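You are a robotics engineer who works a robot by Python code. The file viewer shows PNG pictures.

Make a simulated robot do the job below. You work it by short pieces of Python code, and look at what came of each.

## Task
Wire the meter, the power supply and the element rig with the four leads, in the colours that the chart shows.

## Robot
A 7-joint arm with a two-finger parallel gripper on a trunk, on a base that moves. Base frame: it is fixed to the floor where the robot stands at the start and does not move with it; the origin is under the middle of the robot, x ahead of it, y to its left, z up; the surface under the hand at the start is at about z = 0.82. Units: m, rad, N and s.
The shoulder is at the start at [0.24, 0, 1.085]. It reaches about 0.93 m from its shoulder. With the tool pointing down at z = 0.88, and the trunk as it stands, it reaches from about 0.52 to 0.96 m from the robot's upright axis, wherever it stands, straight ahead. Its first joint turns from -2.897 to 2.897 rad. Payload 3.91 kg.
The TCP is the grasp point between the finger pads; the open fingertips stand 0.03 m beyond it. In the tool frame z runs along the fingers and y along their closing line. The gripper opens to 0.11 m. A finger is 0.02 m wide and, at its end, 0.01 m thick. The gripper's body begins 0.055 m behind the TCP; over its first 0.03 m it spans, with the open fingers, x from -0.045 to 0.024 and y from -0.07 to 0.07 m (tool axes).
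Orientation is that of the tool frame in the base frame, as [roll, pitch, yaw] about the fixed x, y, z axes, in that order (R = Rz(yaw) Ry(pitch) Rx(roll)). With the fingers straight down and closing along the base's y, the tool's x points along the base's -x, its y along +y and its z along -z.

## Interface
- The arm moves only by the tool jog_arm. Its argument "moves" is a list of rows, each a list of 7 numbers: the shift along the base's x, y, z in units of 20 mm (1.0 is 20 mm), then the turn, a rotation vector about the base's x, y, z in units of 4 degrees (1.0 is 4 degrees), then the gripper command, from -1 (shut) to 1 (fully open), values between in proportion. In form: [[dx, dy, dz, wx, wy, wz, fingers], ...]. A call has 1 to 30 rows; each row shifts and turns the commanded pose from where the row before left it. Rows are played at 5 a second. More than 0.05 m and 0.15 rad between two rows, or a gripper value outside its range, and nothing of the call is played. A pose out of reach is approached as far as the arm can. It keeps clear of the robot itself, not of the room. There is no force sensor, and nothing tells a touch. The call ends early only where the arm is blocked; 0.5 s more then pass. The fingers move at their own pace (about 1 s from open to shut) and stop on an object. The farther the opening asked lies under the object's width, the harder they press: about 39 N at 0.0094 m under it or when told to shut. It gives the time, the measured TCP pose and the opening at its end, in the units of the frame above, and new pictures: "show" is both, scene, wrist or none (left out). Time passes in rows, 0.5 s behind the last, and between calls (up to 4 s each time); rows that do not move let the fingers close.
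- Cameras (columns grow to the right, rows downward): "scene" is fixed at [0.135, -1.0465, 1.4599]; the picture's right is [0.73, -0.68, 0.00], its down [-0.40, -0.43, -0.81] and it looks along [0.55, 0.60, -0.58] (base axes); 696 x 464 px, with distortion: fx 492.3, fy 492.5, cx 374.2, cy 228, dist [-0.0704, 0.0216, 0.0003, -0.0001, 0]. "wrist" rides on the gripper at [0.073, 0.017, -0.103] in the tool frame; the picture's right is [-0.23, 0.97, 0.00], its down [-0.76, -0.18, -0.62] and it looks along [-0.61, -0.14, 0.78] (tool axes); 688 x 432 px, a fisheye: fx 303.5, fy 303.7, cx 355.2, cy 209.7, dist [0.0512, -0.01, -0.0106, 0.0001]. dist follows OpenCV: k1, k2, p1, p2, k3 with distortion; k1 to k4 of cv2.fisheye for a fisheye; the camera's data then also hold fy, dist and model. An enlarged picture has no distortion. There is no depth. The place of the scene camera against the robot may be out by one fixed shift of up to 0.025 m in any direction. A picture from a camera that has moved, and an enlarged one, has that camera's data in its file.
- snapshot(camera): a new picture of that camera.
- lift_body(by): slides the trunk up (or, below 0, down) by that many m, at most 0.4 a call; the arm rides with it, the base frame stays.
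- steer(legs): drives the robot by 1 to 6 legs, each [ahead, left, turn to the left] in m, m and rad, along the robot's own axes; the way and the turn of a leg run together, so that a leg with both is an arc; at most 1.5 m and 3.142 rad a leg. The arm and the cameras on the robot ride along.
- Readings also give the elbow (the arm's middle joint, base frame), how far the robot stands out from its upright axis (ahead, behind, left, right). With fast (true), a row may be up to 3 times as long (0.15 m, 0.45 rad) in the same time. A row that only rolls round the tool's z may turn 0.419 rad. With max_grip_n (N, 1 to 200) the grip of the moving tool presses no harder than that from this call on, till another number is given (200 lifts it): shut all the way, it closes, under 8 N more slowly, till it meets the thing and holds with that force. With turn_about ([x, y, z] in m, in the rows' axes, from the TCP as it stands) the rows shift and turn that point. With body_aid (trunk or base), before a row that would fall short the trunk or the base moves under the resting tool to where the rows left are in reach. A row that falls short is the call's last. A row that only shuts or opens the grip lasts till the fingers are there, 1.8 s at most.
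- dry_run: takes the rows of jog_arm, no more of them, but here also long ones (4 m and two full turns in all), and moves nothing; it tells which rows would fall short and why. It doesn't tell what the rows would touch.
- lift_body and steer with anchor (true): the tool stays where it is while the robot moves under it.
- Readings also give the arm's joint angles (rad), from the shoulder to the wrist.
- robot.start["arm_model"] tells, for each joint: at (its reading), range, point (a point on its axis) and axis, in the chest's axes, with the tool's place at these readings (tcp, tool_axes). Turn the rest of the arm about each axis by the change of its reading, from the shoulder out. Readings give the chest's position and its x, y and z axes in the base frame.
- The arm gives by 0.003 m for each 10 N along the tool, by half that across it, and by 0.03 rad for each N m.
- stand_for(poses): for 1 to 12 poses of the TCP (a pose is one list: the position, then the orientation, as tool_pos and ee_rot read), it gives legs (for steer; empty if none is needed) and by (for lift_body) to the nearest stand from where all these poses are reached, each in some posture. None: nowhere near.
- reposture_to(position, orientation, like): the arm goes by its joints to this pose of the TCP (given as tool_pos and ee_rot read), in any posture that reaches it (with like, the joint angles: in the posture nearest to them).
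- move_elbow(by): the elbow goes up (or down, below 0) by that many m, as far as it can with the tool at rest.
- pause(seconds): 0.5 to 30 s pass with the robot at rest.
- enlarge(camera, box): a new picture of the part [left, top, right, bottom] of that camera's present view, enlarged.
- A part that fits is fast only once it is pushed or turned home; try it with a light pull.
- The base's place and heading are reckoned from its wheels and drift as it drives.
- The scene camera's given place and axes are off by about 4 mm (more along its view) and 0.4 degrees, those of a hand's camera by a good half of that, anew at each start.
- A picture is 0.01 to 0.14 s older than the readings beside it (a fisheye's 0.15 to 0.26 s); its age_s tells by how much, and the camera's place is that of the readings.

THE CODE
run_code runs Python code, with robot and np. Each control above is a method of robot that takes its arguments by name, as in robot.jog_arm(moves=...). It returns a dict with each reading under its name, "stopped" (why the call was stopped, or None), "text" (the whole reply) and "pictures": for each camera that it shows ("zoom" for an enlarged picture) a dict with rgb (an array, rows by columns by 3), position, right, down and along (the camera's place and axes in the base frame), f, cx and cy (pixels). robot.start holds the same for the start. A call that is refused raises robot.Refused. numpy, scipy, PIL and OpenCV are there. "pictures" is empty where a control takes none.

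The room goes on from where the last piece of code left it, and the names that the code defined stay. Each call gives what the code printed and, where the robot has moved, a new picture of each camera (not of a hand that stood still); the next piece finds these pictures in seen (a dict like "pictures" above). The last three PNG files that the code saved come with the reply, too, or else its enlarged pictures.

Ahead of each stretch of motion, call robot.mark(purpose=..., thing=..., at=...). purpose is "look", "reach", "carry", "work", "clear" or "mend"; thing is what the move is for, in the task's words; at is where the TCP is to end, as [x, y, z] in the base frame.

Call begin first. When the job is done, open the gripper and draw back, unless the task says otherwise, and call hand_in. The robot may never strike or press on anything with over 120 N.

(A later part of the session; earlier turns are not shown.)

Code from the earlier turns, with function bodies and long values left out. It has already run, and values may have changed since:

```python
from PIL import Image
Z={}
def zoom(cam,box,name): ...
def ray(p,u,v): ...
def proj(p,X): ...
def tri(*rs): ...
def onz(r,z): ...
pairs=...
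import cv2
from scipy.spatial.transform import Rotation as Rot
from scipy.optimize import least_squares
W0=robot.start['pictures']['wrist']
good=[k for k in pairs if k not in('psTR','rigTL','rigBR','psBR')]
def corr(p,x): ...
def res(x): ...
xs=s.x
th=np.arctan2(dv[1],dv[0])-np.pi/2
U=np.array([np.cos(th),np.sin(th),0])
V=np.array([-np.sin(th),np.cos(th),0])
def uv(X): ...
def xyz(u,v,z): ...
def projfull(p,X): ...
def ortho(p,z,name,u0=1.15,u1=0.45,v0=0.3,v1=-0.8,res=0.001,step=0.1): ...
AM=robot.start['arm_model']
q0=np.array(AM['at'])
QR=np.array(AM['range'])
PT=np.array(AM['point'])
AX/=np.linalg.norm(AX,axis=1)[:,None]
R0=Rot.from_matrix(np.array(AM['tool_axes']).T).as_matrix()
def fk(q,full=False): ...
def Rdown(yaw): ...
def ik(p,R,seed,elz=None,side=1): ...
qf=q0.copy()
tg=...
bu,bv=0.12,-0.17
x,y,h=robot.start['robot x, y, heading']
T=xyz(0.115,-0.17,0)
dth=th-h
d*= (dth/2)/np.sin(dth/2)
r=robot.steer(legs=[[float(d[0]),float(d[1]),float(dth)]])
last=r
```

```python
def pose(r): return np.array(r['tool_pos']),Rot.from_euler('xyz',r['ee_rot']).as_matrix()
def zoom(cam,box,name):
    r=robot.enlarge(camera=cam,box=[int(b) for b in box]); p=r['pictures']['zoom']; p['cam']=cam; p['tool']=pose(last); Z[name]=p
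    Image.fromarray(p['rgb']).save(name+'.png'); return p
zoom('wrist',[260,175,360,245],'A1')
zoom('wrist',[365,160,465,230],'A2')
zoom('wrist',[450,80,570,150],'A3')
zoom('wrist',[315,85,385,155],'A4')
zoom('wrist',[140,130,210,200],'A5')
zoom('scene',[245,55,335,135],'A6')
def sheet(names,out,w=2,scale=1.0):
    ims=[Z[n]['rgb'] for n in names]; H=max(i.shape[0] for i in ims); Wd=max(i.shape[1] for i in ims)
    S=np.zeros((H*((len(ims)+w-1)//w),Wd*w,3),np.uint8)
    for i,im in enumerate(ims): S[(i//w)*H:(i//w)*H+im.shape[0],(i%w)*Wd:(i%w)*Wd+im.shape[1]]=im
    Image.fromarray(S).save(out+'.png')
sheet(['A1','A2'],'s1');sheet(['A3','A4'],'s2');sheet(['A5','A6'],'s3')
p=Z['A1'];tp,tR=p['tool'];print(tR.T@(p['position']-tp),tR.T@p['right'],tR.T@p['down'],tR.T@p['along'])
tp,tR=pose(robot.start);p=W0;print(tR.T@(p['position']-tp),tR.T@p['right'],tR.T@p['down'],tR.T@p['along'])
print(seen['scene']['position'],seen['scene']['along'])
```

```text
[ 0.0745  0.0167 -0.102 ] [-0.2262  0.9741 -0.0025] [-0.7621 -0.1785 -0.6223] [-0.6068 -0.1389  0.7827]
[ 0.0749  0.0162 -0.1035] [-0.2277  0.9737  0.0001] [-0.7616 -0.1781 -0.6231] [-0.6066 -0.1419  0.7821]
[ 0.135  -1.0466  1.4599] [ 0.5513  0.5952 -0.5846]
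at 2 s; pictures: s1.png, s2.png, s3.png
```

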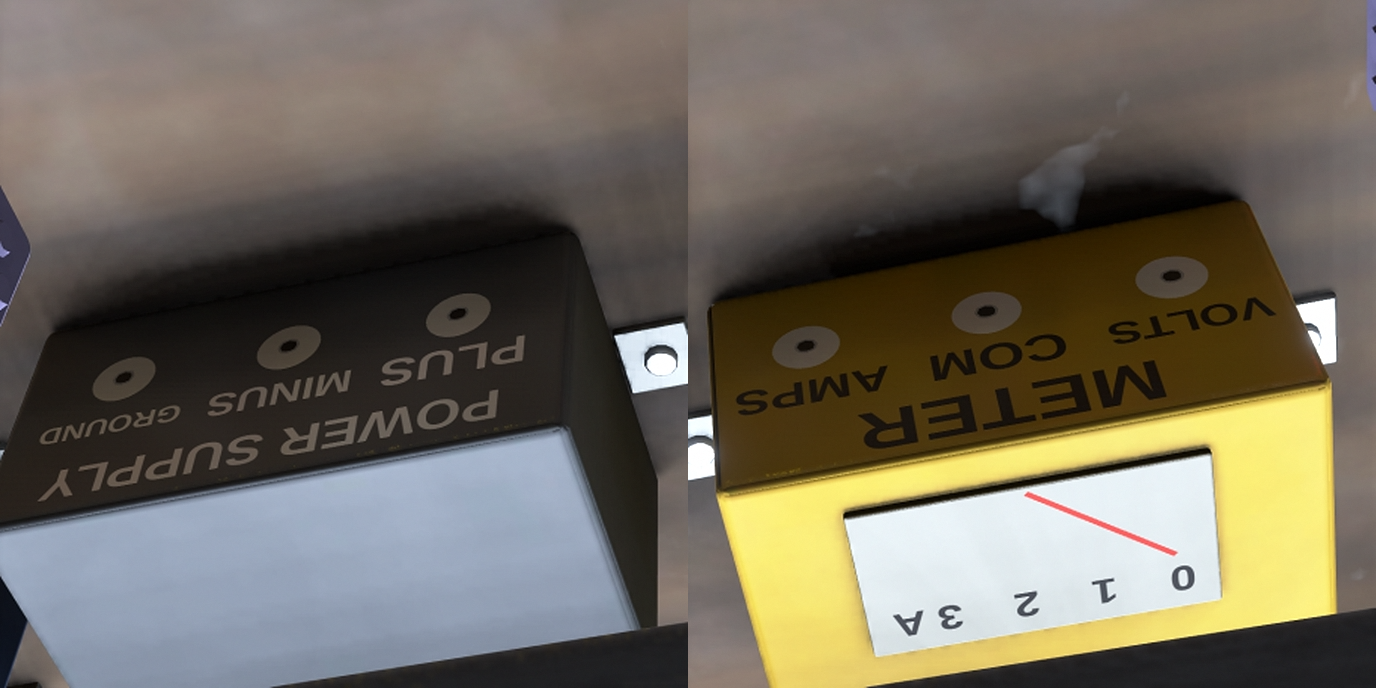

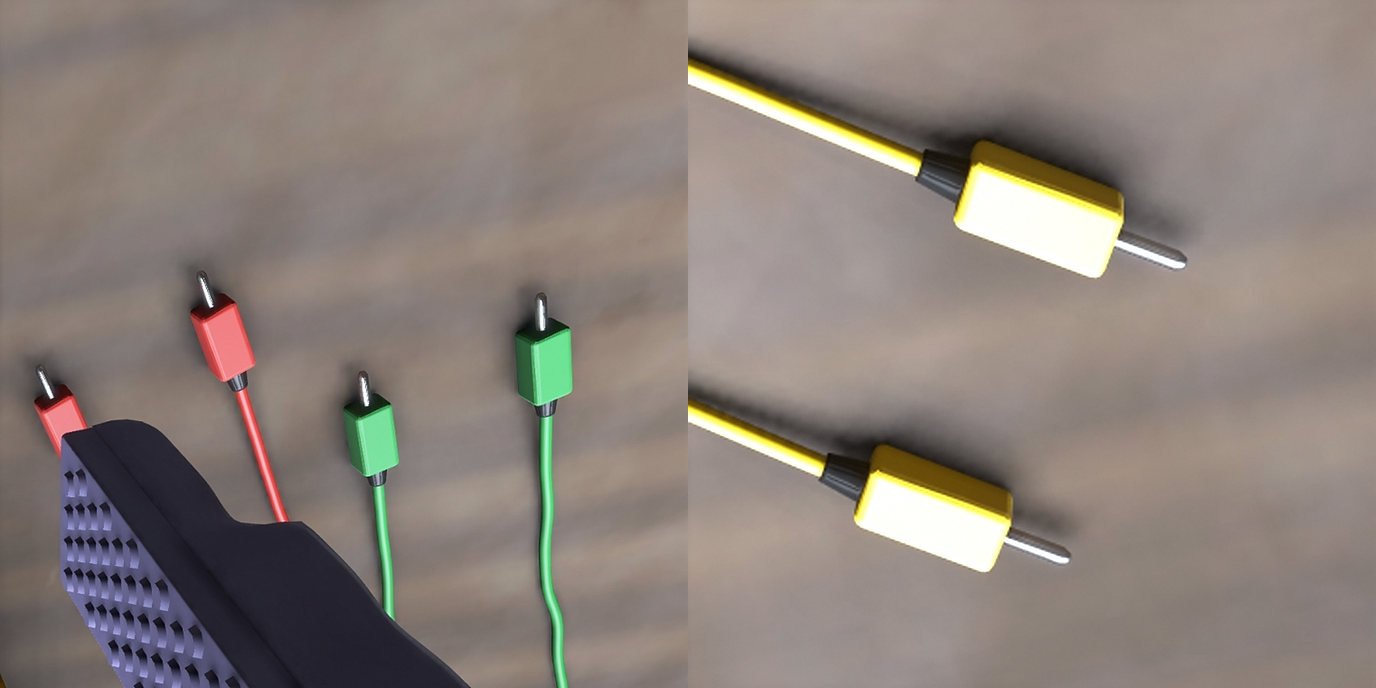

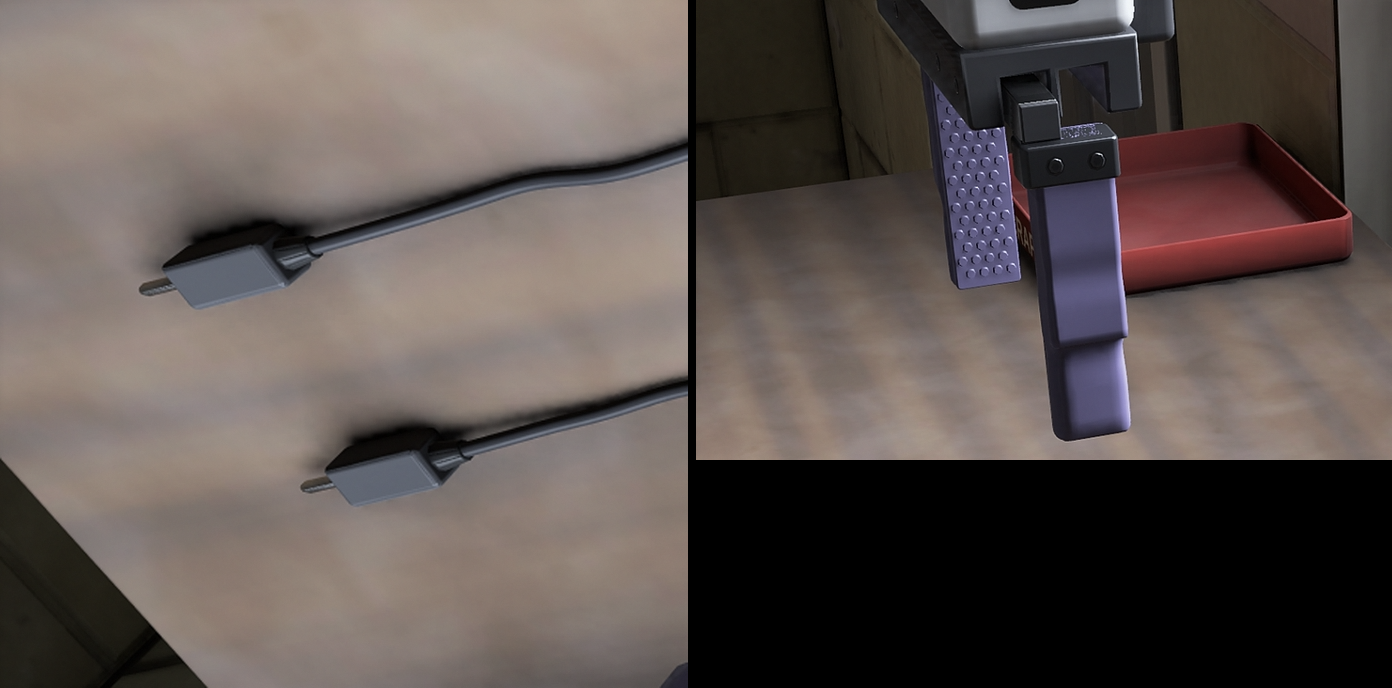

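```python
OBS=[]  # (point, picture, u, v)
for k in good:
    for a in pairs[k]: OBS.append((k,)+a)
OBS+=[('VOLTS','z4',201.5,192),('r1tip','z1',94,343),('r1boot','z1',194,295),('r2boot','z1',296,356),('b1tip','z3',287,364),('b1boot','z3',188,195)]
OBS+=[('GROUND','A1',124,378),('MINUS','A1',288.5,346),('PLUS','A1',458.5,314),('AMPS','A2',806.5-688,345.5),('COM','A2',986.5-688,311),('VOLTS','A2',1172-688,276),
('r2tip','A3',40,366),('r1tip','A3',201,271),('g2tip','A3',362,371),('g1tip','A3',541,293),('r1boot','A3',239,388),('g2boot','A3',378,484),('g1boot','A3',546,414),
('y1tip','A4',1187-688,263),('y1boot','A4',920-688,164),('y2tip','A4',1071-688,558),('y2boot','A4',824-688,466),
('b1tip','A5',139,290),('b1boot','A5',316,246),('b2tip','A5',301,489),('b2boot','A5',467,450)]
for n in Z:
    if n[0]=='z': Z[n]['cam']='scene'
    if n[0]=='w': Z[n]['cam']='wrist'; Z[n]['old']=True
def cam(n,x):
    p=Z[n] if isinstance(n,str) else n
    if p['cam']=='scene': return corr(p,x[:6])
    q=dict(p); M=np.stack([p['right'],p['down'],p['along']],1)
    q['position']=p['position']+M@x[6:9]; M=M@Rot.from_rotvec(x[9:12]).as_matrix()
    if p.get('old'):
        Rz=Rot.from_euler('z',x[14]).as_matrix(); M=Rz@M; q['position']=Rz@q['position']+np.r_[x[12:14],0]
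    q['right'],q['down'],q['along']=M.T
    return q
def bundle(x0,verbose=True):
    names=sorted({o[0] for o in OBS}); pics=sorted({o[1] for o in OBS})
    def pts(x):
        C={n:cam(n,x) for n in pics}; P={};rs={}
        for k in names:
            rs[k]=[(ray(C[o[1]],o[2],o[3]),o[1]) for o in OBS if o[0]==k]
            if len(rs[k])>1: P[k]=tri(*[r_[0] for r_ in rs[k]])[0]
        return P,rs
    def res(x):
        P,rs=pts(x); out=[]
        for k,X in P.items():
            for (o,d),n in rs[k]: out+=list(np.cross(X-o,d)/(0.0003 if k.isupper() else 0.0005))
            if k[2:] in('tip','boot'): out.append((X[2]-x[15])/0.0007)
            if k.isupper(): out.append((X[2]-x[16])/0.0003)
        out+=list(x[:3]/0.014)+list(x[3:6]/0.007)+list(x[6:9]/0.0018)+list(x[9:12]/0.003)+list(x[12:14]/0.005)+[x[14]/0.01,(x[15]-0.828)/0.01]
        return out
    s=least_squares(res,x0); P,rs=pts(s.x)
    if verbose:
        print(s.x,s.cost)
        for k,X in P.items(): print(k,uv(X),[round(1000*np.linalg.norm(np.cross(X-o,d)),1) for (o,d),n in rs[k]])
    return s.x,P
XC,P=bundle(np.r_[xs[:6],np.zeros(9),0.827,0.8515])
zoom('scene',[270,65,355,115],'tray');
```

```text
[ 0.0211 -0.0004  0.005   0.0008 -0.0001 -0.0088 -0.0003 -0.0002 -0.0003 -0.0024 -0.0014 -0.0026  0.002  -0.0012  0.0057  0.8224  0.8477] 16.74786113852274
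AMPS [ 0.9136 -0.1779  0.8478] [np.float64(0.1), np.float64(0.2), np.float64(0.1)]
COM [ 0.9136 -0.1296  0.8475] [np.float64(0.1), np.float64(0.2), np.float64(0.3)]
FRAME [ 0.9143 -0.4931  0.8475] [np.float64(0.1), np.float64(0.1)]
GROUND [ 0.914  -0.3787  0.8477] [np.float64(0.0), np.float64(0.1), np.float64(0.1)]
IN [ 0.9145 -0.5894  0.8478] [np.float64(0.1), np.float64(0.1)]
MINUS [ 0.9138 -0.3304  0.8477] [np.float64(0.1), np.float64(0.1), np.float64(0.1)]
OUT [ 0.9147 -0.5413  0.8477] [np.float64(0.2), np.float64(0.2)]
PLUS [ 0.9138 -0.2822  0.8477] [np.float64(0.1), np.float64(0.1), np.float64(0.1)]
VOLTS [ 0.9132 -0.0818  0.8479] [np.float64(0.2), np.float64(0.2)]
b1boot [ 0.7376 -0.54    0.8222] [np.float64(0.0), np.float64(0.0)]
b1tip [ 0.7381 -0.5914  0.8217] [np.float64(0.0), np.float64(0.0)]
b2boot [ 0.7978 -0.5399  0.8228] [np.float64(0.3), np.float64(0.6), np.float64(0.6)]
b2tip [ 0.7983 -0.5905  0.822 ] [np.float64(0.2), np.float64(0.1), np.float64(0.2)]
g1boot [0.8567 0.156  0.8223] [np.float64(0.2), np.float64(0.1), np.float64(0.3)]
g1tip [0.8075 0.1434 0.8225] [np.float64(0.1), np.float64(0.2), np.float64(0.1)]
g2boot [0.8722 0.0979 0.8223] [np.float64(0.2), np.float64(0.3), np.float64(0.2)]
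g2tip [0.8227 0.0852 0.8223] [np.float64(0.2), np.float64(0.2), np.float64(0.0)]
meterBR [ 0.916  -0.2031  0.8174] [np.float64(0.5), np.float64(0.5)]
meterTR [ 0.916  -0.2036  0.8986] [np.float64(0.3), np.float64(0.3)]
r1boot [0.8188 0.0408 0.8225] [np.float64(0.1), np.float64(0.1)]
r1tip [0.7716 0.0242 0.822 ] [np.float64(0.0), np.float64(0.0)]
r2tip [ 0.7925 -0.0325  0.8226] [np.float64(0.4), np.float64(0.2), np.float64(0.4)]
y1boot [ 0.738  -0.2143  0.8234] [np.float64(0.3), np.float64(0.1), np.float64(0.3)]
y1tip [ 0.7657 -0.1726  0.8223] [np.float64(0.4), np.float64(0.5), np.float64(0.2)]
y2boot [ 0.7877 -0.2471  0.8234] [np.float64(0.4), np.float64(0.2), np.float64(0.4)]
y2tip [ 0.8165 -0.2061  0.8223] [np.float64(0.2), np.float64(0.3), np.float64(0.2)]
at 2 s; pictures: tray.png
```

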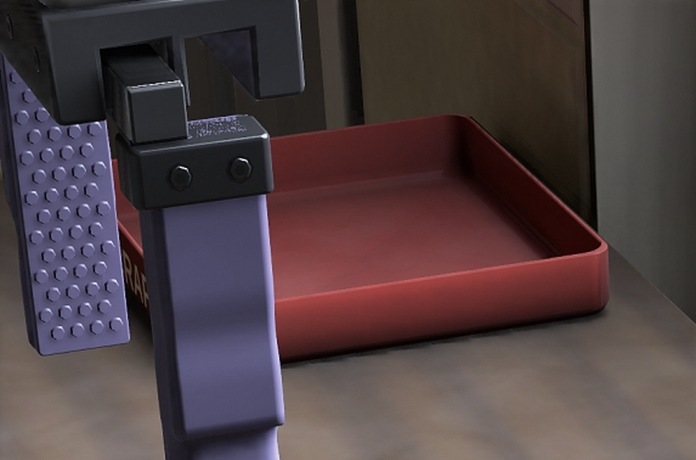

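```python
def Rt(ydeg): return Rdown(th+np.radians(ydeg))
def eul(R): return [float(a) for a in Rot.from_matrix(R).as_euler('xyz')]
ch=np.array(last['chest position']); CA=np.array(last['chest axes']).T
print(CA)
hd=last['robot x, y, heading'][2]; Rc=Rot.from_euler('z',hd).as_matrix()
tgt=xyz(0.79,-0.555,0.99)
sd=qf.copy(); sd[6]=0
q,e=ik(Rc.T@(tgt-ch),Rc.T@Rt(-90),sd,0.11); print(q,e)
robot.mark(purpose='reach',thing='black lead',at=list(tgt))
try:
    r=robot.reposture_to(position=[float(a) for a in tgt],orientation=eul(Rt(-90)),like=[float(a) for a in q]); print(r['text']); last=r
except robot.Refused as ex: print('refused',ex)
```

```text
[[ 0.9386  0.3451  0.    ]
 [-0.3451  0.9386 -0.0003]
 [-0.0001  0.0002  1.    ]]
[-0.0095  1.8887  1.6458  1.4408 -1.8957 -1.5408  0.1515] 9.535064290664011e-07
time: 7.6
tool_pos: [0.5536, -0.7909, 0.9907]
ee_rot: [-3.141, 0.001, 1.225]
grip_width: 0.1098
joint angles: [-0.014, 1.833, 1.58, 1.443, -1.831, -1.595, 0.134]
elbow: [0.5985, -0.431, 1.1792]
trunk travel left (down, up): [-0.6, 0.082]
robot x, y, heading: [0.0534, -0.2051, -0.352]
stands out: [0.742, 0.34, 0.34, 0.427]
chest position: [0.1864, -0.2482, 1.0843]
chest axes: [[0.9385, -0.3453, 0.0], [0.3453, 0.9385, 0.0001], [0.0, -0.0001, 1.0]]
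at 8 s; pictures: scene, wrist
```

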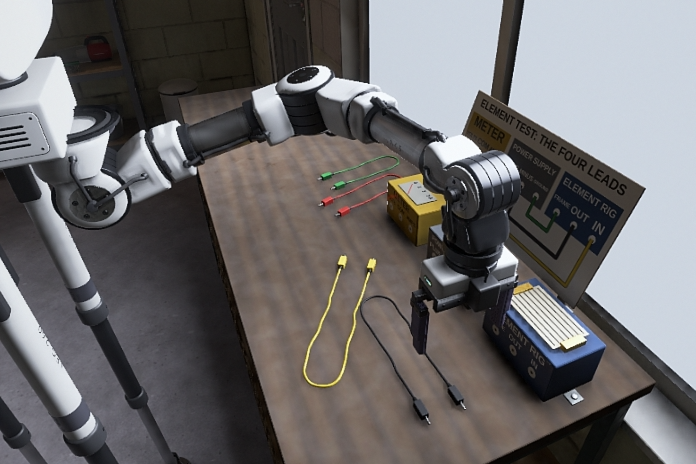

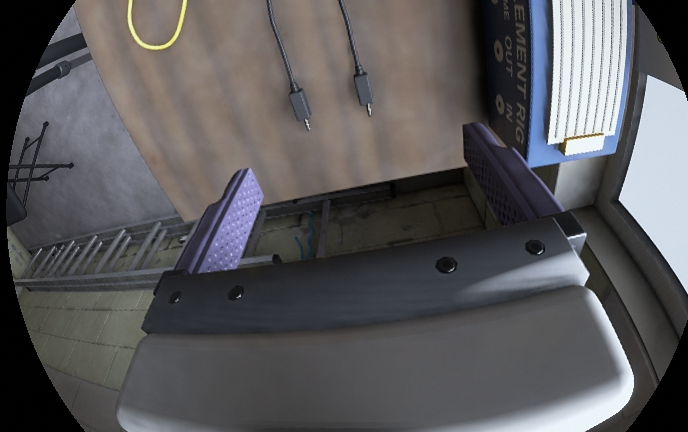

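```python
zoom('wrist',[280,60,385,140],'B1')
zoom('wrist',[455,0,545,125],'B2')
zoom('scene',[400,275,530,365],'B3')
sheet(['B1','B2'],'s1')
for n in('B1','B2'):
    for k in ('b1tip','b1boot','b2tip','b2boot','IN','OUT','FRAME'): print(n,k,proj(cam(n,XC),P[k]))
p=Z['B1'];tp,tR=p['tool'];print(tR.T@(p['position']-tp),tR.T@p['right'],tR.T@p['down'],tR.T@p['along'])
```

```text
B1 b1tip [241.1364 582.0064]
B1 b1boot [124.2449 250.8608]
B1 b2tip [614.1105 494.473 ]
B1 b2boot [540.5362 145.6115]
B1 IN [1482.5603  369.9763]
B1 OUT [1526.6389  -37.7203]
B1 FRAME [1577.7738 -575.0632]
B2 b1tip [-440.5739  728.3242]
B2 b1boot [-508.5511  535.7495]
B2 b2tip [-223.6742  677.4199]
B2 b2boot [-266.4607  474.5427]
B2 IN [281.3648 605.02  ]
B2 OUT [306.9983 367.9278]
B2 FRAME [336.7353  55.4409]
[ 0.0739  0.0165 -0.1026] [-0.2294  0.9733 -0.0001] [-0.7618 -0.1797 -0.6224] [-0.6058 -0.1427  0.7826]
at 8 s; pictures: B2.png, B3.png, s1.png
```

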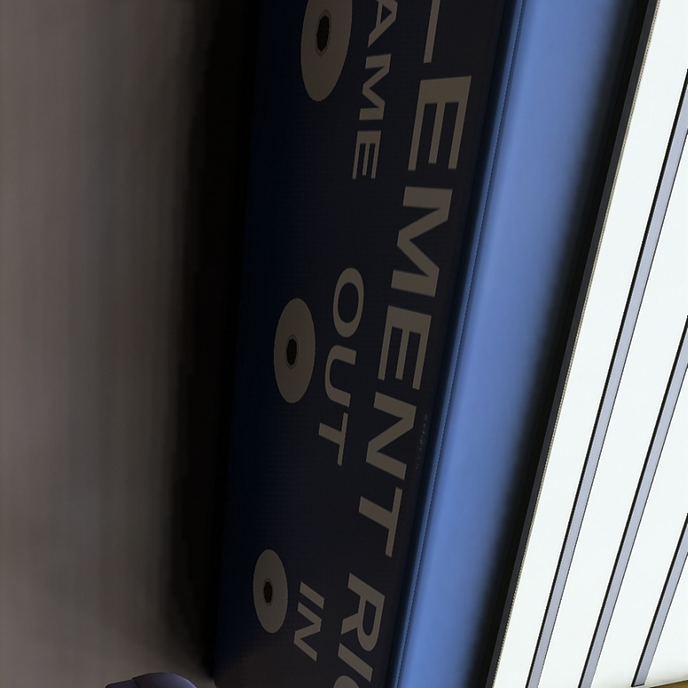

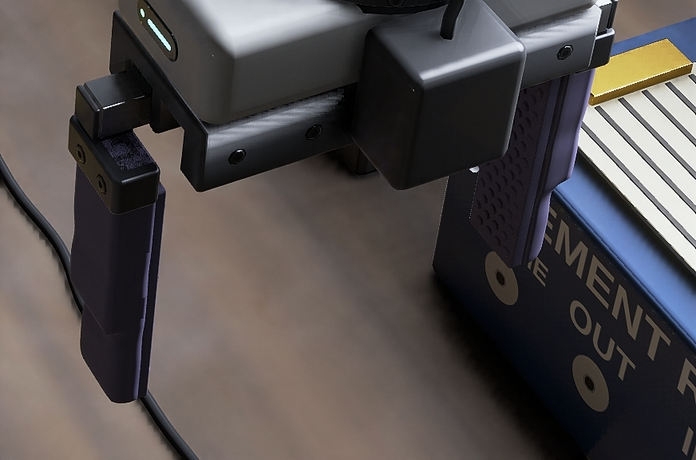

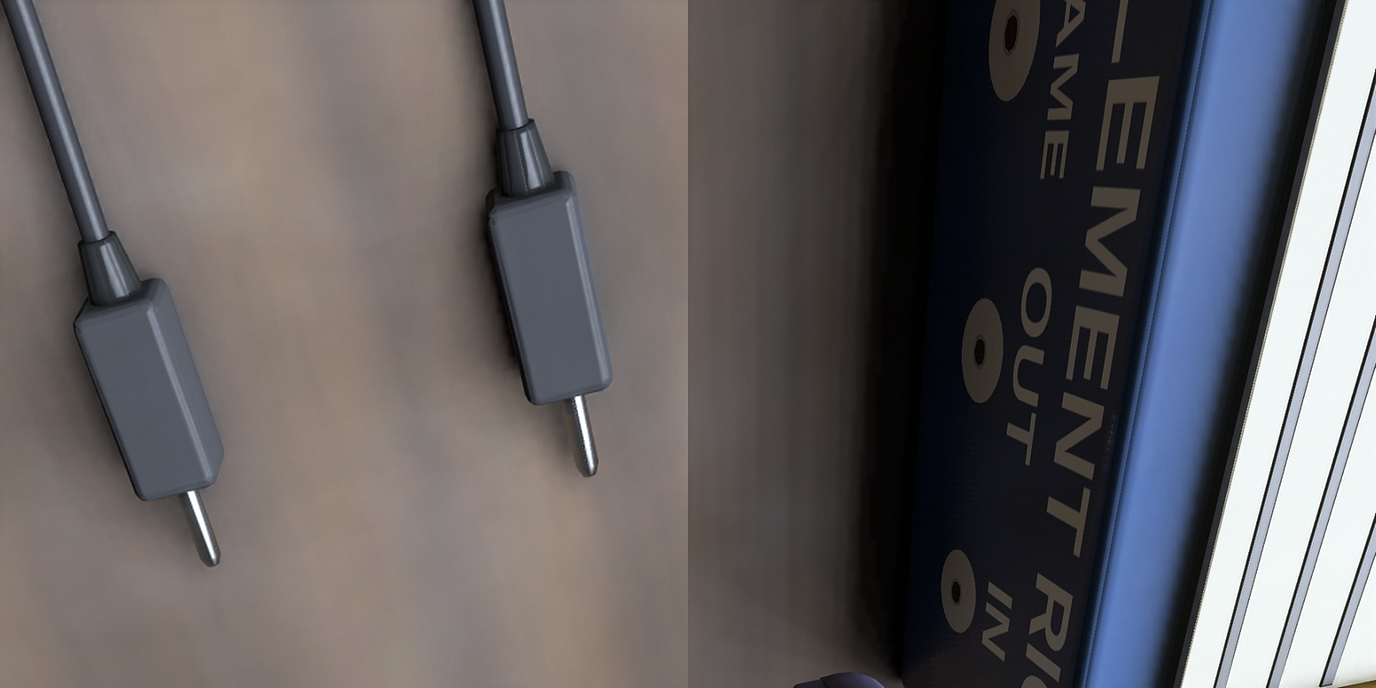

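```python
OBS+=[('b1tip','B1',215,566),('b1boot','B1',97,240),('b2tip','B1',589,477),('b2boot','B1',515,127),('IN','B2',268.5,591),('OUT','B2',292,352),('FRAME','B2',323,34)]
def bundle(x0,verbose=True,show=None):
    names=sorted({o[0] for o in OBS}); pics=sorted({o[1] for o in OBS})
    by={k:[o for o in OBS if o[0]==k] for k in names}
    def pts(x):
        C={n:cam(n,x) for n in pics}; P={};rs={}
        for k in names:
            rs[k]=[(ray(C[o[1]],o[2],o[3]),o[1]) for o in by[k]]
            if len(rs[k])>1: P[k]=tri(*[r_[0] for r_ in rs[k]])[0]
        return P,rs
    def res(x):
        P,rs=pts(x); out=[]
        for k,X in P.items():
            for (o,d),n in rs[k]: out+=list(np.cross(X-o,d)/(0.0003 if k.isupper() else 0.0005))
            if k[2:] in('tip','boot'): out.append((X[2]-x[15])/0.0007)
            if k.isupper(): out.append((X[2]-x[16])/0.0003)
        out+=list(x[:3]/0.014)+list(x[3:6]/0.007)+list(x[6:9]/0.0018)+list(x[9:12]/0.003)+list(x[12:14]/0.005)+[x[14]/0.01,(x[15]-0.828)/0.01]
        return out
    s=least_squares(res,x0); P,rs=pts(s.x)
    if verbose:
        print(s.x,s.cost)
        for k,X in P.items():
            if show is None or show(k): print(k,uv(X),' '.join('%s:%.1f'%(n,1000*np.linalg.norm(np.cross(X-o,d))) for (o,d),n in rs[k]))
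    return s.x,P
XC,P=bundle(XC)
zoom('wrist',[220,155,290,225],'F1'); zoom('wrist',[440,105,510,175],'F2')
def draw(n,pts,out=None,x=None,col=(255,0,0)):
    im=Z[n]['rgb'].copy(); c=cam(n,XC if x is None else x)
    for X in pts:
        a=proj(c,X); cv2.drawMarker(im,(int(round(a[0])),int(round(a[1]))),col,cv2.MARKER_CROSS,9,1)
    Z[n+'_']={'rgb':im}
for n in('F1','F2','B3','A6'):
    tp,tR=Z[n]['tool']
    draw(n,[tp+tR@np.array([a,b,c]) for a in(-0.01,0.01) for b in(-0.055,0.055) for c in(0.03,0.0)])
sheet(['F1_','F2_'],'s1');sheet(['B3_','A6_'],'s2')
```

```text
[ 0.0234  0.0039  0.0026  0.0016 -0.0006 -0.0086  0.0018 -0.0002 -0.0003 -0.001  -0.0012 -0.0026  0.0031 -0.0023  0.0053  0.8236  0.8486] 20.548483053927168
AMPS [ 0.9125 -0.1755  0.8487] z4:0.1 w5:0.2 A2:0.1
COM [ 0.9125 -0.1274  0.8485] z4:0.2 w5:0.2 A2:0.3
FRAME [ 0.9132 -0.4897  0.8484] z6:0.1 w4:0.2 B2:0.2
GROUND [ 0.9128 -0.3757  0.8486] z5:0.0 w5:0.1 A1:0.1
IN [ 0.9132 -0.5854  0.8486] z6:0.1 w4:0.2 B2:0.2
MINUS [ 0.9126 -0.3276  0.8486] z5:0.1 w5:0.2 A1:0.2
OUT [ 0.9134 -0.5377  0.8486] z6:0.1 w4:0.2 B2:0.1
PLUS [ 0.9126 -0.2795  0.8486] z5:0.1 w5:0.1 A1:0.2
VOLTS [ 0.912  -0.0798  0.8489] z4:0.2 A2:0.2
b1boot [ 0.737  -0.5369  0.8236] z3:0.3 A5:0.4 B1:0.6
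b1tip [ 0.7375 -0.5875  0.8229] z3:0.2 A5:0.1 B1:0.2
b2boot [ 0.797  -0.5364  0.8238] z3:0.3 w4:0.5 A5:0.7 B1:0.2
b2tip [ 0.7974 -0.5867  0.8232] z3:0.1 w4:0.1 A5:0.2 B1:0.2
g1boot [0.8558 0.1572 0.8235] z1:0.3 w3:0.1 A3:0.3
g1tip [0.8068 0.1447 0.8238] z1:0.1 w3:0.2 A3:0.2
g2boot [0.8712 0.0993 0.8235] z1:0.2 w3:0.2 A3:0.2
g2tip [0.8219 0.0866 0.8235] z1:0.2 w3:0.2 A3:0.1
meterBR [ 0.9148 -0.2006  0.8185] z4:0.5 w5:0.5
meterTR [ 0.9148 -0.2011  0.8993] z4:0.4 w5:0.4
r1boot [0.8181 0.0425 0.8236] z1:0.1 A3:0.1
r1tip [0.771 0.026 0.823] z1:0.0 A3:0.0
r2tip [ 0.7918 -0.0307  0.8237] z1:0.4 w3:0.2 A3:0.4
y1boot [ 0.7376 -0.2119  0.8245] z2:0.3 w6:0.0 A4:0.3
y1tip [ 0.7651 -0.1704  0.8234] z2:0.4 w6:0.5 A4:0.2
y2boot [ 0.787  -0.2446  0.8244] z2:0.4 w6:0.2 A4:0.5
y2tip [ 0.8157 -0.2037  0.8233] z2:0.2 w6:0.3 A4:0.2
at 8 s; pictures: F2.png, s1.png, s2.png
```

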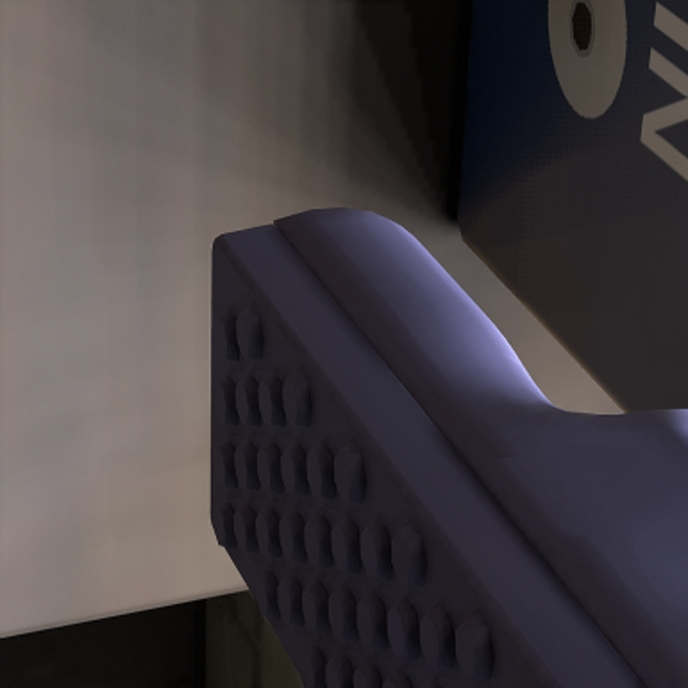

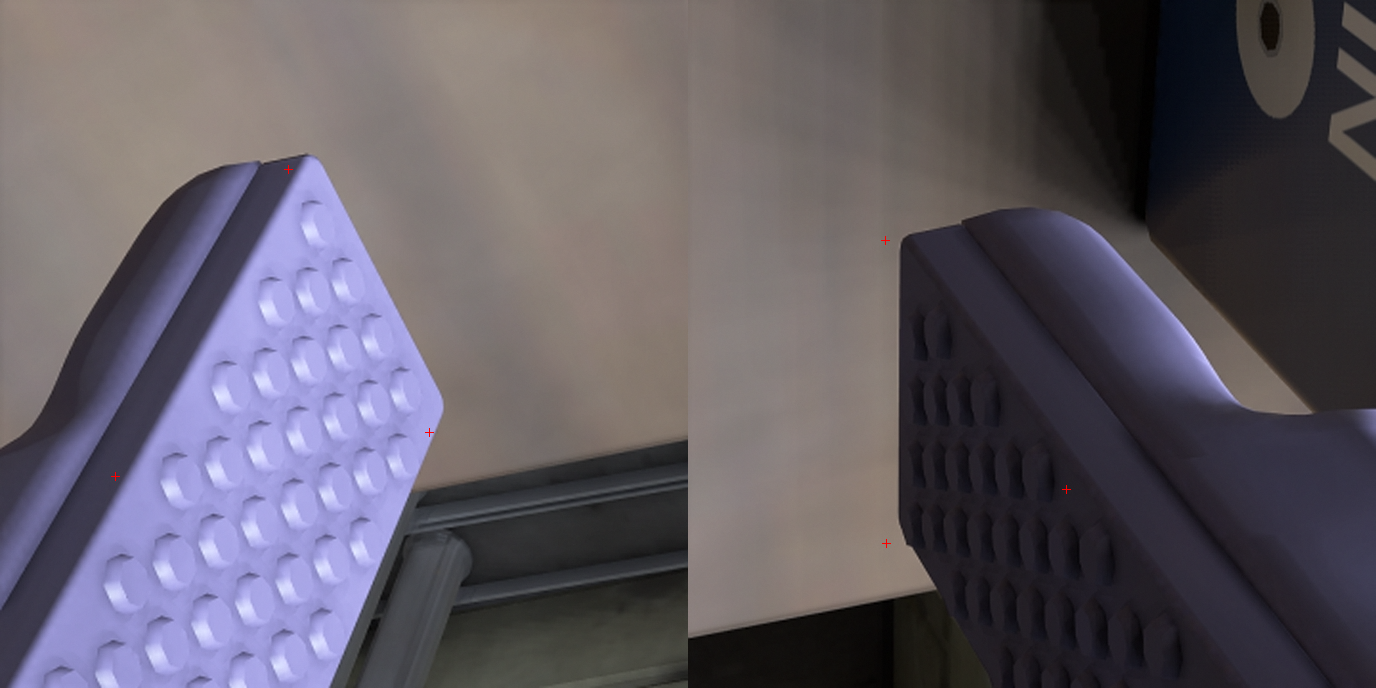

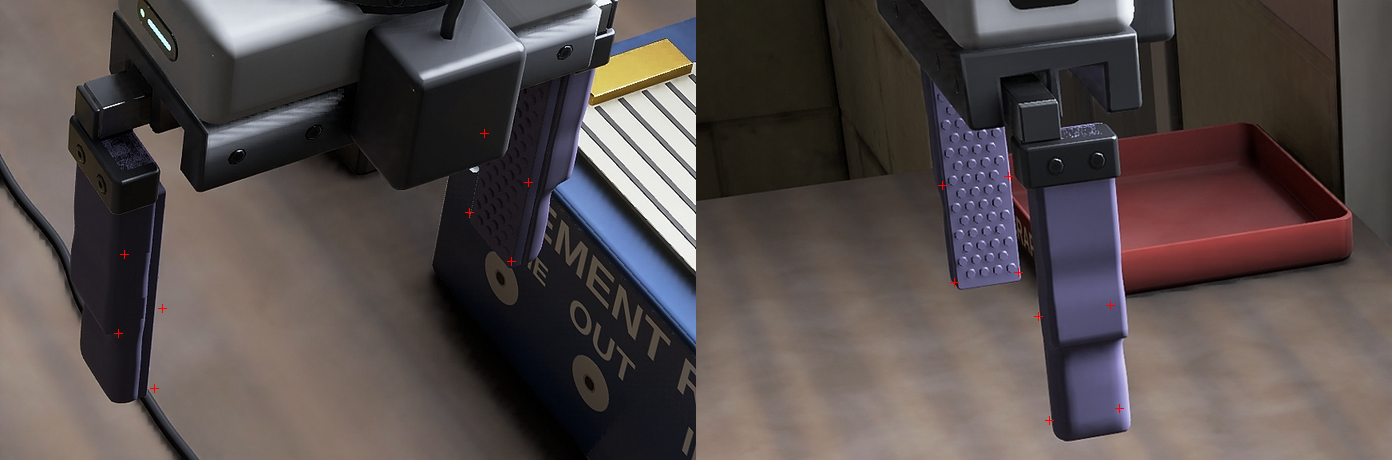

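```python
c=cam('B1',XC)
for nm,(u_,v_),z in[('b2 top rear L',(489,212),0.8306),('b2 top rear R',(572,195),0.8306),('b2 top front L',(530,404),0.8306),('b2 top front R',(610,386),0.8306),('tip',(589,477),0.8236),('boot',(515,127),0.8236),
   ('b1 top rear L',(75,324),0.8306),('b1 top rear R',(152,305),0.8306),('b1 top front L',(141,501),0.8306),('b1 top front R',(214,485),0.8306),('b1 bot rear R',(162,280),0.8166),('b1 bot front R',(225,452),0.8166),('pinL',(572,420),0.8236),('pinR',(590,416),0.8236)]:
    print(nm,uv(onz(ray(c,u_,v_),z)))
p=Z['B1'];tp,tR=tgt,Rt(-90);print(tR.T@(p['position']-tp),tR.T@p['right'],tR.T@p['down'],tR.T@p['along'])
# ring size
c=cam('z5',XC)
def onu(r,u):
    o,d=r; return o+d*(u-o@U)/(d@U)
for a in[(340,289),(350,350),(343,312),(347,326)]: print(uv(onu(ray(c,*a),0.9128)))
r=robot.dry_run(moves=[[0,0,-2,0,0,0,-0.3]]*3); print(r['text'])
```

```text
b2 top rear L [ 0.7916 -0.5447  0.8306]
b2 top rear R [ 0.803  -0.5451  0.8306]
b2 top front L [ 0.7914 -0.5712  0.8306]
b2 top front R [ 0.8031 -0.5713  0.8306]
tip [ 0.7973 -0.5864  0.8236]
boot [ 0.797  -0.5367  0.8236]
b1 top rear L [ 0.7318 -0.5459  0.8306]
b1 top rear R [ 0.7431 -0.5459  0.8306]
b1 top front L [ 0.7319 -0.5722  0.8306]
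b1 top front R [ 0.7433 -0.5723  0.8306]
b1 bot rear R [ 0.7423 -0.5463  0.8166]
b1 bot front R [ 0.7432 -0.5725  0.8166]
pinL [ 0.7966 -0.5773  0.8236]
pinR [ 0.7993 -0.5773  0.8236]
[ 0.0736  0.0161 -0.1032] [-0.2282  0.9736  0.0002] [-0.7614 -0.1784 -0.6233] [-0.6068 -0.1424  0.7819]
[ 0.9128 -0.3712  0.857 ]
[ 0.9128 -0.3802  0.8398]
[ 0.9128 -0.3742  0.8502]
[ 0.9128 -0.3771  0.847 ]
every row is in reach
at 8 s; pictures: scene, wrist
```

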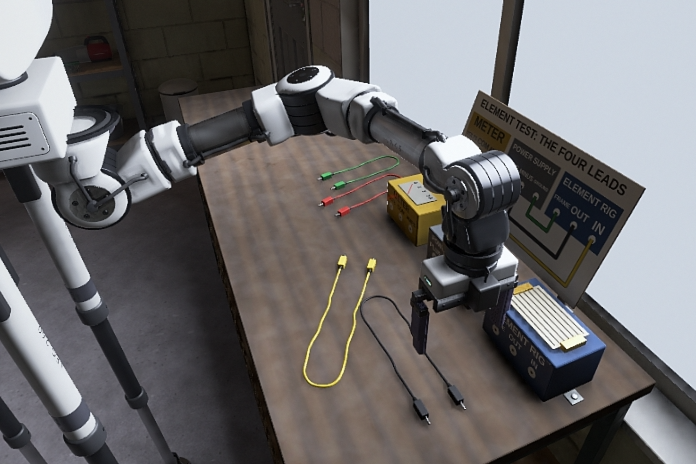

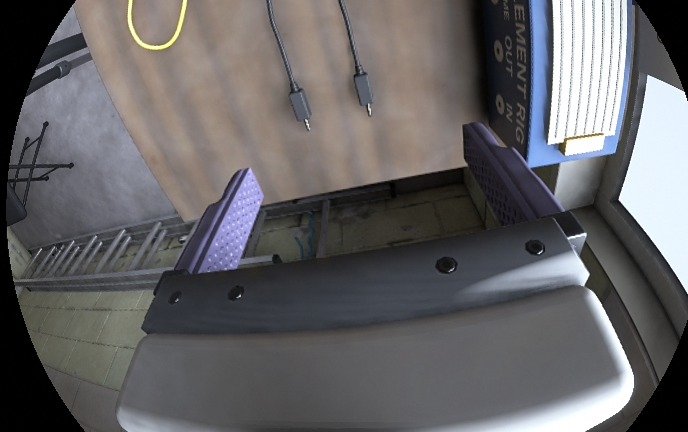

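```python
from scipy.interpolate import PchipInterpolator
CMD=np.array([0.79,-0.555,0.99,-90.0]); GW=0.11   # u,v,z,yaw(deg); opening
LOG=[]
def gcmd(w): return float(np.clip(w/0.055-1,-1,1))
def plan(wps,w=None,step=0.035,rot=0.14,wspan=(0,0.6),ease=True):
    pts=np.array([CMD]+[np.array(a,float) for a in wps])
    seg=np.maximum(np.linalg.norm(np.diff(pts[:,:3],axis=0),axis=1)/step,np.abs(np.radians(np.diff(pts[:,3])))/rot)+1e-9
    s=np.r_[0,np.cumsum(seg)]
    f=PchipInterpolator(s,pts,axis=0)
    d=f(np.linspace(0,s[-1],600))
    ds=np.maximum(np.linalg.norm(np.diff(d[:,:3],axis=0),axis=1)/step,np.abs(np.radians(np.diff(d[:,3])))/rot)+1e-12
    L=np.r_[0,np.cumsum(ds)]
    n=max(1,int(np.ceil(L[-1]-1e-6)))
    wt=np.ones(n)
    if ease and n>=2: wt=np.r_[0.5,np.ones(n-1),0.6,0.25] if n>3 else np.r_[np.ones(n),0.4]
    t=np.r_[0,np.cumsum(wt)]/wt.sum()*L[-1]
    Q=np.stack([np.interp(t,L,d[:,i]) for i in range(4)],1)
    rows=[]
    for i in range(1,len(Q)):
        dq=Q[i]-Q[i-1]; dx=xyz(*dq[:3])/0.02
        a=np.clip((i/(len(Q)-1)-wspan[0])/(wspan[1]-wspan[0]),0,1)
        ww=GW if w is None else GW+(w-GW)*a
        rows.append([float(dx[0]),float(dx[1]),float(dx[2]),0.,0.,float(dq[3]/4),gcmd(ww)])
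    return rows,Q
def play(rows,**kw):
    global last
    for i in range(0,len(rows),30):
        r=robot.jog_arm(moves=rows[i:i+30],**kw); last=r
        if r['stopped']: print('STOPPED',r['stopped'],r['text']); return r
    return r
def status():
    tp,tR=pose(last); x=-tR[:,0]
    print('t',last['time'],'cmd',CMD,'meas',uv(tp),'yaw %.1f'%np.degrees(np.arctan2(x@V,x@U)),'tilt',np.round(uv(tR[:,2])[:2],4),'grip',last['grip_width'],'q',last['joint angles'],'chest z',last['chest position'][2])
def go(wps,w=None,check=True,pre=[],post=[],**kw):
    global CMD,GW
    rows,Q=plan(wps,w,**kw); rows=pre+rows+post
    if check and len(rows)<=30:
        t=robot.dry_run(moves=rows)['text']
        if 'every row is in reach' not in t: print('DRY:',t); raise RuntimeError('dry run')
    r=play(rows); CMD=Q[-1].copy()
    if w is not None: GW=w
    print(len(rows),'rows'); status(); return r
def grasp_pose(tip,boot,z):
    t=uv(tip);b=uv(boot);d=(t-b)[:2];d/=np.linalg.norm(d)
    c=t[:2]-0.030*d
    return np.array([c[0],c[1],z,np.degrees(np.arctan2(d[1],d[0]))])
G=grasp_pose(P['b2tip'],P['b2boot'],0.8496); print(G)
robot.mark(purpose='reach',thing='black lead',at=list(xyz(*G[:3])))
go([G+[0,0,0.02,0]],w=0.036,step=0.03,wspan=(0,0.3))
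zoom('wrist',[290,90,410,210],'C1')
zoom('scene',[400,350,500,430],'C2')
sheet(['C1','C2'],'s1')
p=Z['C1'];tp,tR=xyz(*CMD[:3]),Rt(CMD[3]);print(tR.T@(p['position']-tp),tR.T@p['right'],tR.T@p['down'],tR.T@p['along'])
for k in('b2tip','b2boot'): print(proj(cam('C1',XC),P[k]))
```

```text
[  0.7972  -0.5567   0.8496 -89.502 ]
7 rows
t 9.3 cmd [  0.7972  -0.5567   0.8696 -89.502 ] meas [ 0.7969 -0.5576  0.8697] yaw -89.5 tilt [-0.0016  0.002 ] grip 0.0357 q [-0.003, 1.677, 1.716, 1.461, -1.696, -1.443, 0.117] chest z 1.0841
[ 0.0735  0.0166 -0.1035] [-0.2267  0.974   0.0029] [-0.7638 -0.1758 -0.621 ] [-0.6044 -0.143   0.7837]
[429.8427 587.0246]
[318.697  156.3498]
at 9 s; pictures: scene, wrist, C1.png, C2.png, s1.png
```

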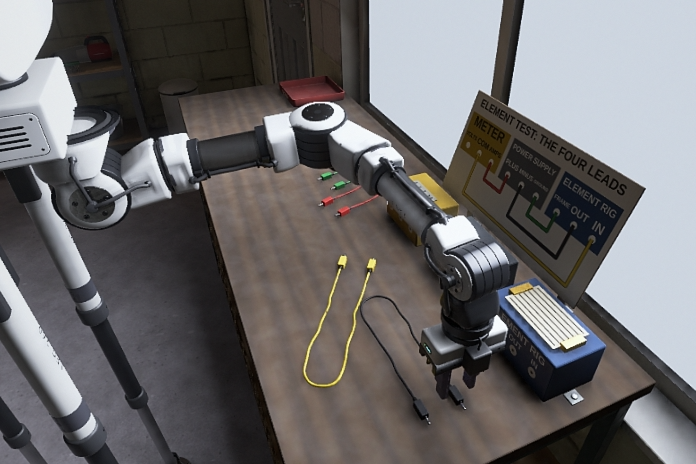

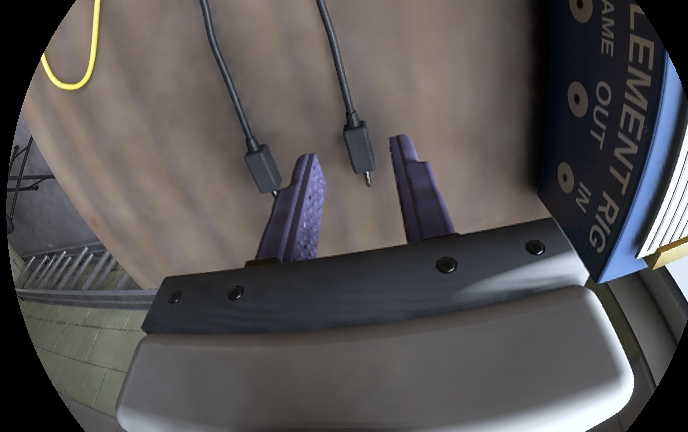

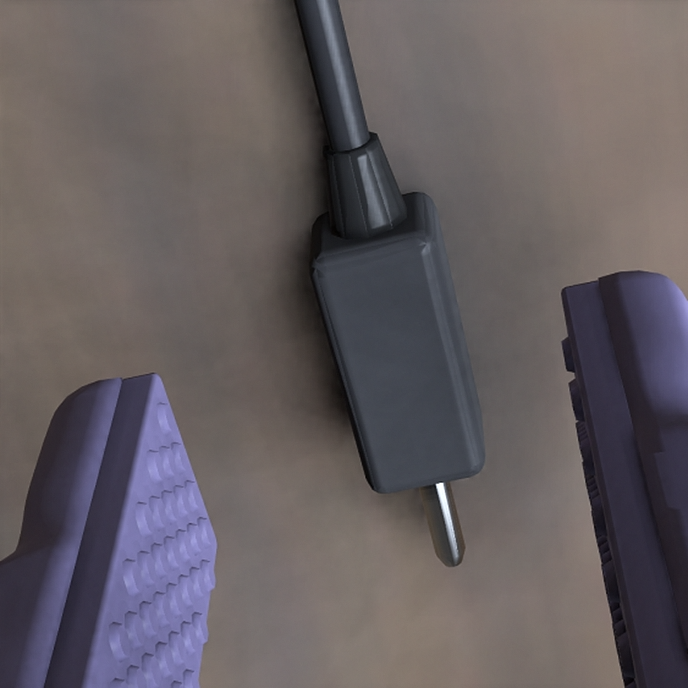

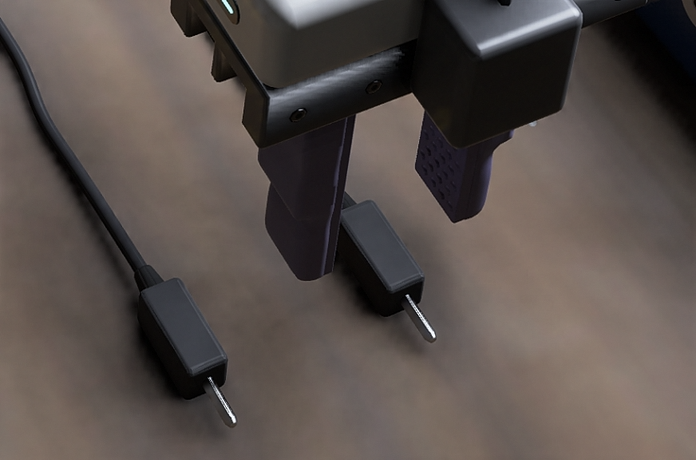

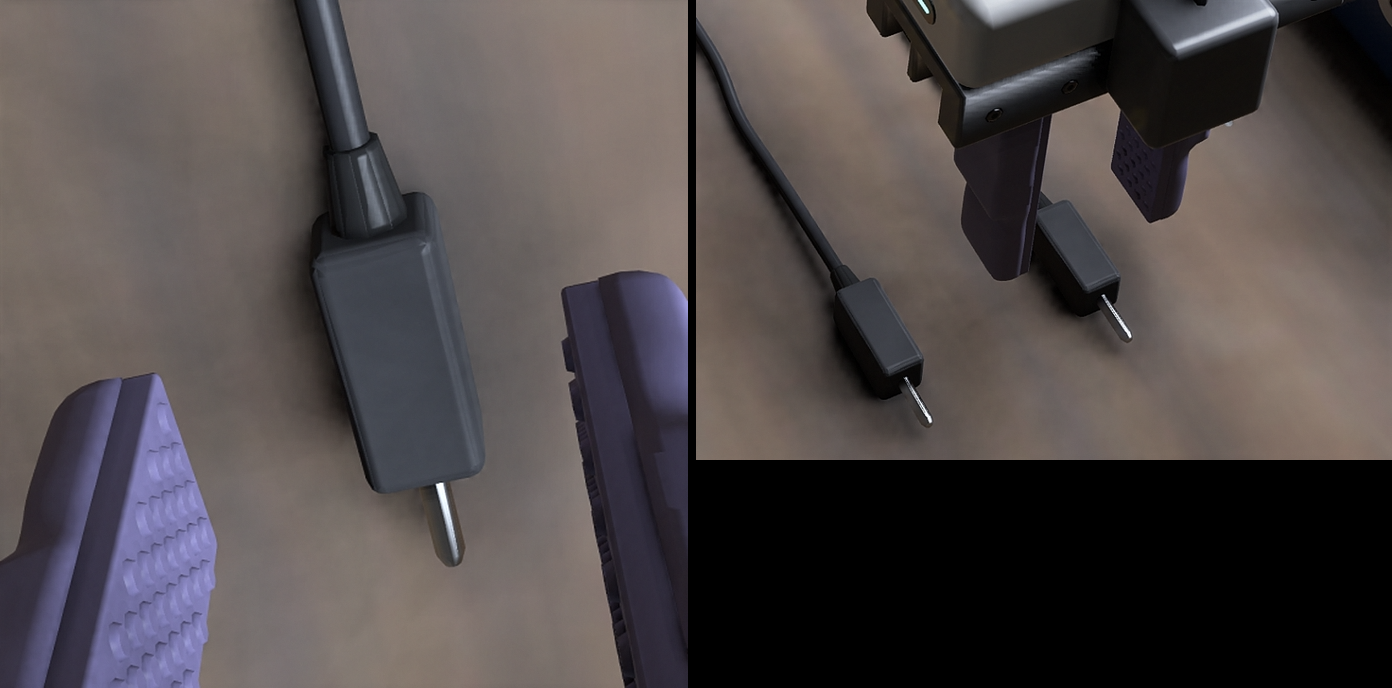

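```python
zoom('wrist',[535,0,625,215],'C3')
def T2(a,pa,b,pb):
    X,e=tri(ray(cam(a,XC),*pa),ray(cam(b,XC),*pb)); return X,round(e[0]*2000,1)
for nm,pa,pb in[('Lfront',(217,545),(333,272)),('Rrear',(562,287),(416,166)),('tip',(455,567),(435,341)),('topfrontL',(374,492),(390,292)),('topfrontR',(474,477),(424,279))]:
    X,e=T2('C1',pa,'C2',pb); print(nm,uv(X),e)
for k in('IN','OUT','FRAME'): print(proj(cam('C3',XC),P[k]))
```

```text
Lfront [ 0.7786 -0.5668  0.8375] 2.1
Rrear [ 0.8161 -0.5469  0.8381] 1.8
tip [ 0.7998 -0.5859  0.8207] 1.6
topfrontL [ 0.794  -0.5713  0.8261] 1.1
topfrontR [ 0.8044 -0.5716  0.8262] 1.3
[184.5076 614.4211]
[249.6131 421.5908]
[354.6802 100.8254]
at 9 s; pictures: C3.png
```

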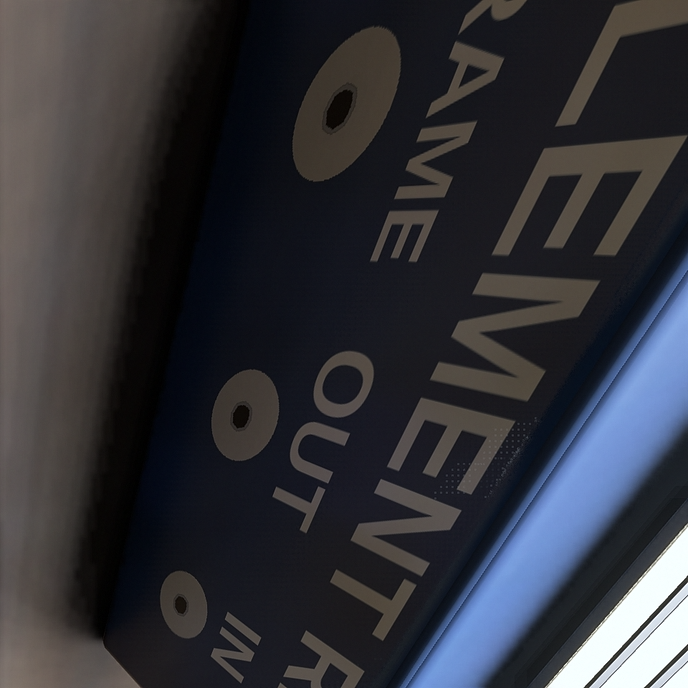

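```python
G=CMD+[0.002,0.0007,-0.021,0]
robot.mark(purpose='reach',thing='black lead',at=list(xyz(*G[:3])))
go([G],step=0.012,post=[[0,0,0,0,0,0,gcmd(0.036)],[0,0,0,0,0,0,-1.0]]); GW=0.0
zoom('wrist',[320,120,420,220],'D1')
zoom('scene',[415,360,495,425],'D2')
```

```text
5 rows
t 11.1 cmd [  0.7992  -0.556    0.8486 -89.502 ] meas [ 0.8002 -0.5561  0.8494] yaw -89.5 tilt [0.0006 0.001 ] grip 0.0116 q [-0.002, 1.644, 1.73, 1.452, -1.665, -1.422, 0.119] chest z 1.0842
at 11 s; pictures: scene, wrist, D1.png, D2.png
```

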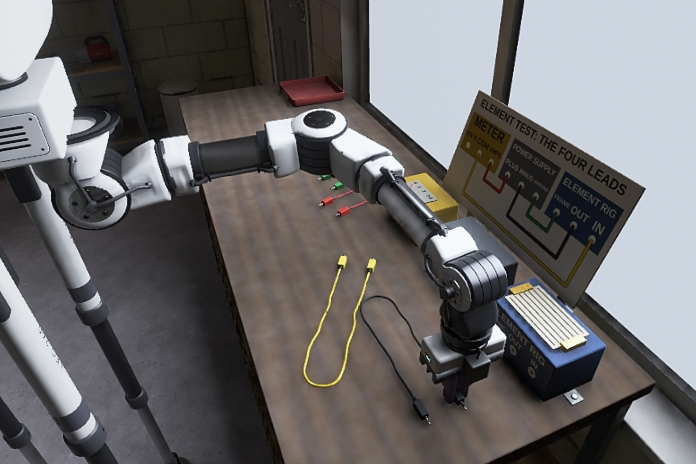

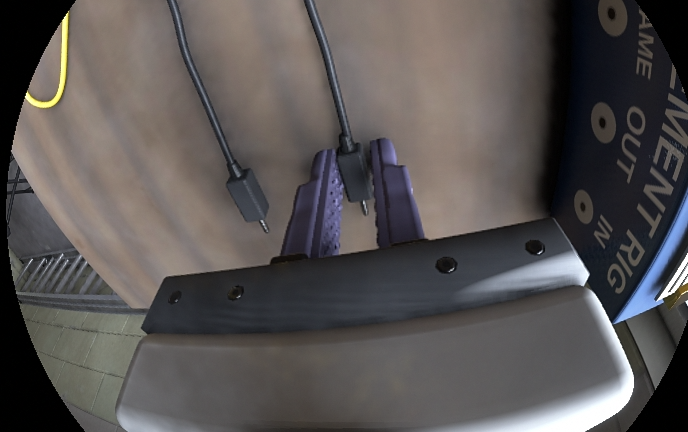

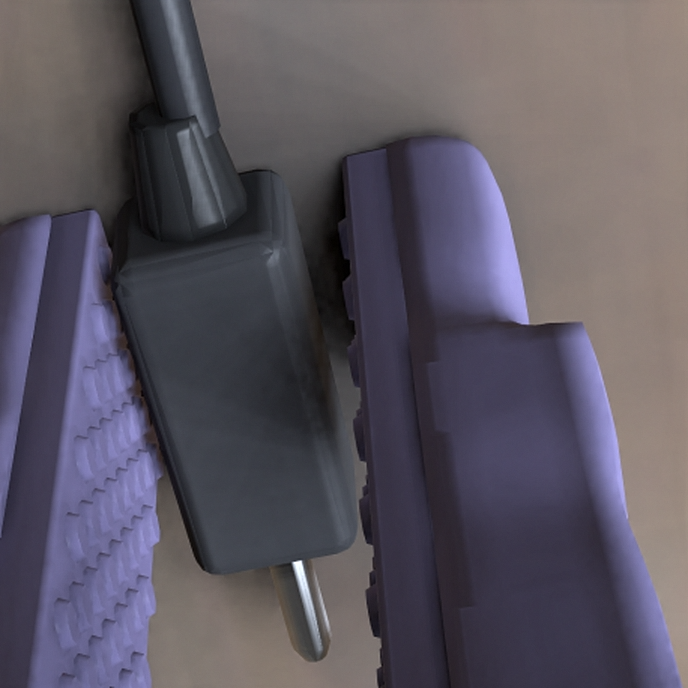

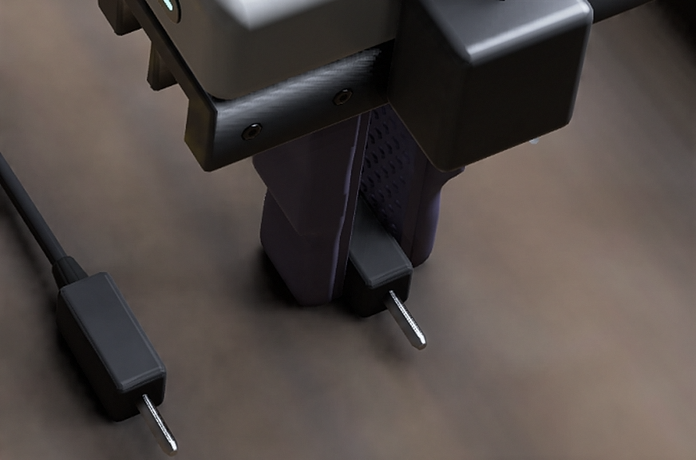

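```python
S=uv(P['MINUS']); pre=np.array([S[0]-0.030-0.009,S[1],0.8736,0.1])
robot.mark(purpose='carry',thing='black lead to MINUS',at=list(xyz(*pre[:3])))
go([[0.802,-0.55,0.885,-82],[0.835,-0.45,0.915,-35],[0.855,-0.345,0.89,-4],pre],step=0.03)
def boxat(camname,X,half,asp=1.0):
    p=seen_now(camname); a=projfull(p,np.array(X))
    return [a[0]-half*asp,a[1]-half,a[0]+half*asp,a[1]+half]
def seen_now(camname):
    p=dict(robot.snapshot(camera=camname)['pictures'][camname]); p['cam']=camname; return cam(p,XC)
zoom('wrist',[330,170,410,250],'E1')
zoom('scene',boxat('scene',P['MINUS']-0.01*U,25,1.5),'E2')
```

```text
15 rows
t 14.6 cmd [ 0.8736 -0.3276  0.8736  0.1   ] meas [ 0.8728 -0.3269  0.8728] yaw 0.2 tilt [0.006  0.0046] grip 0.0117 q [-0.52, 1.772, 1.772, 1.667, -1.749, -1.354, -1.115] chest z 1.0845
at 15 s; pictures: scene, wrist, E1.png, E2.png
```

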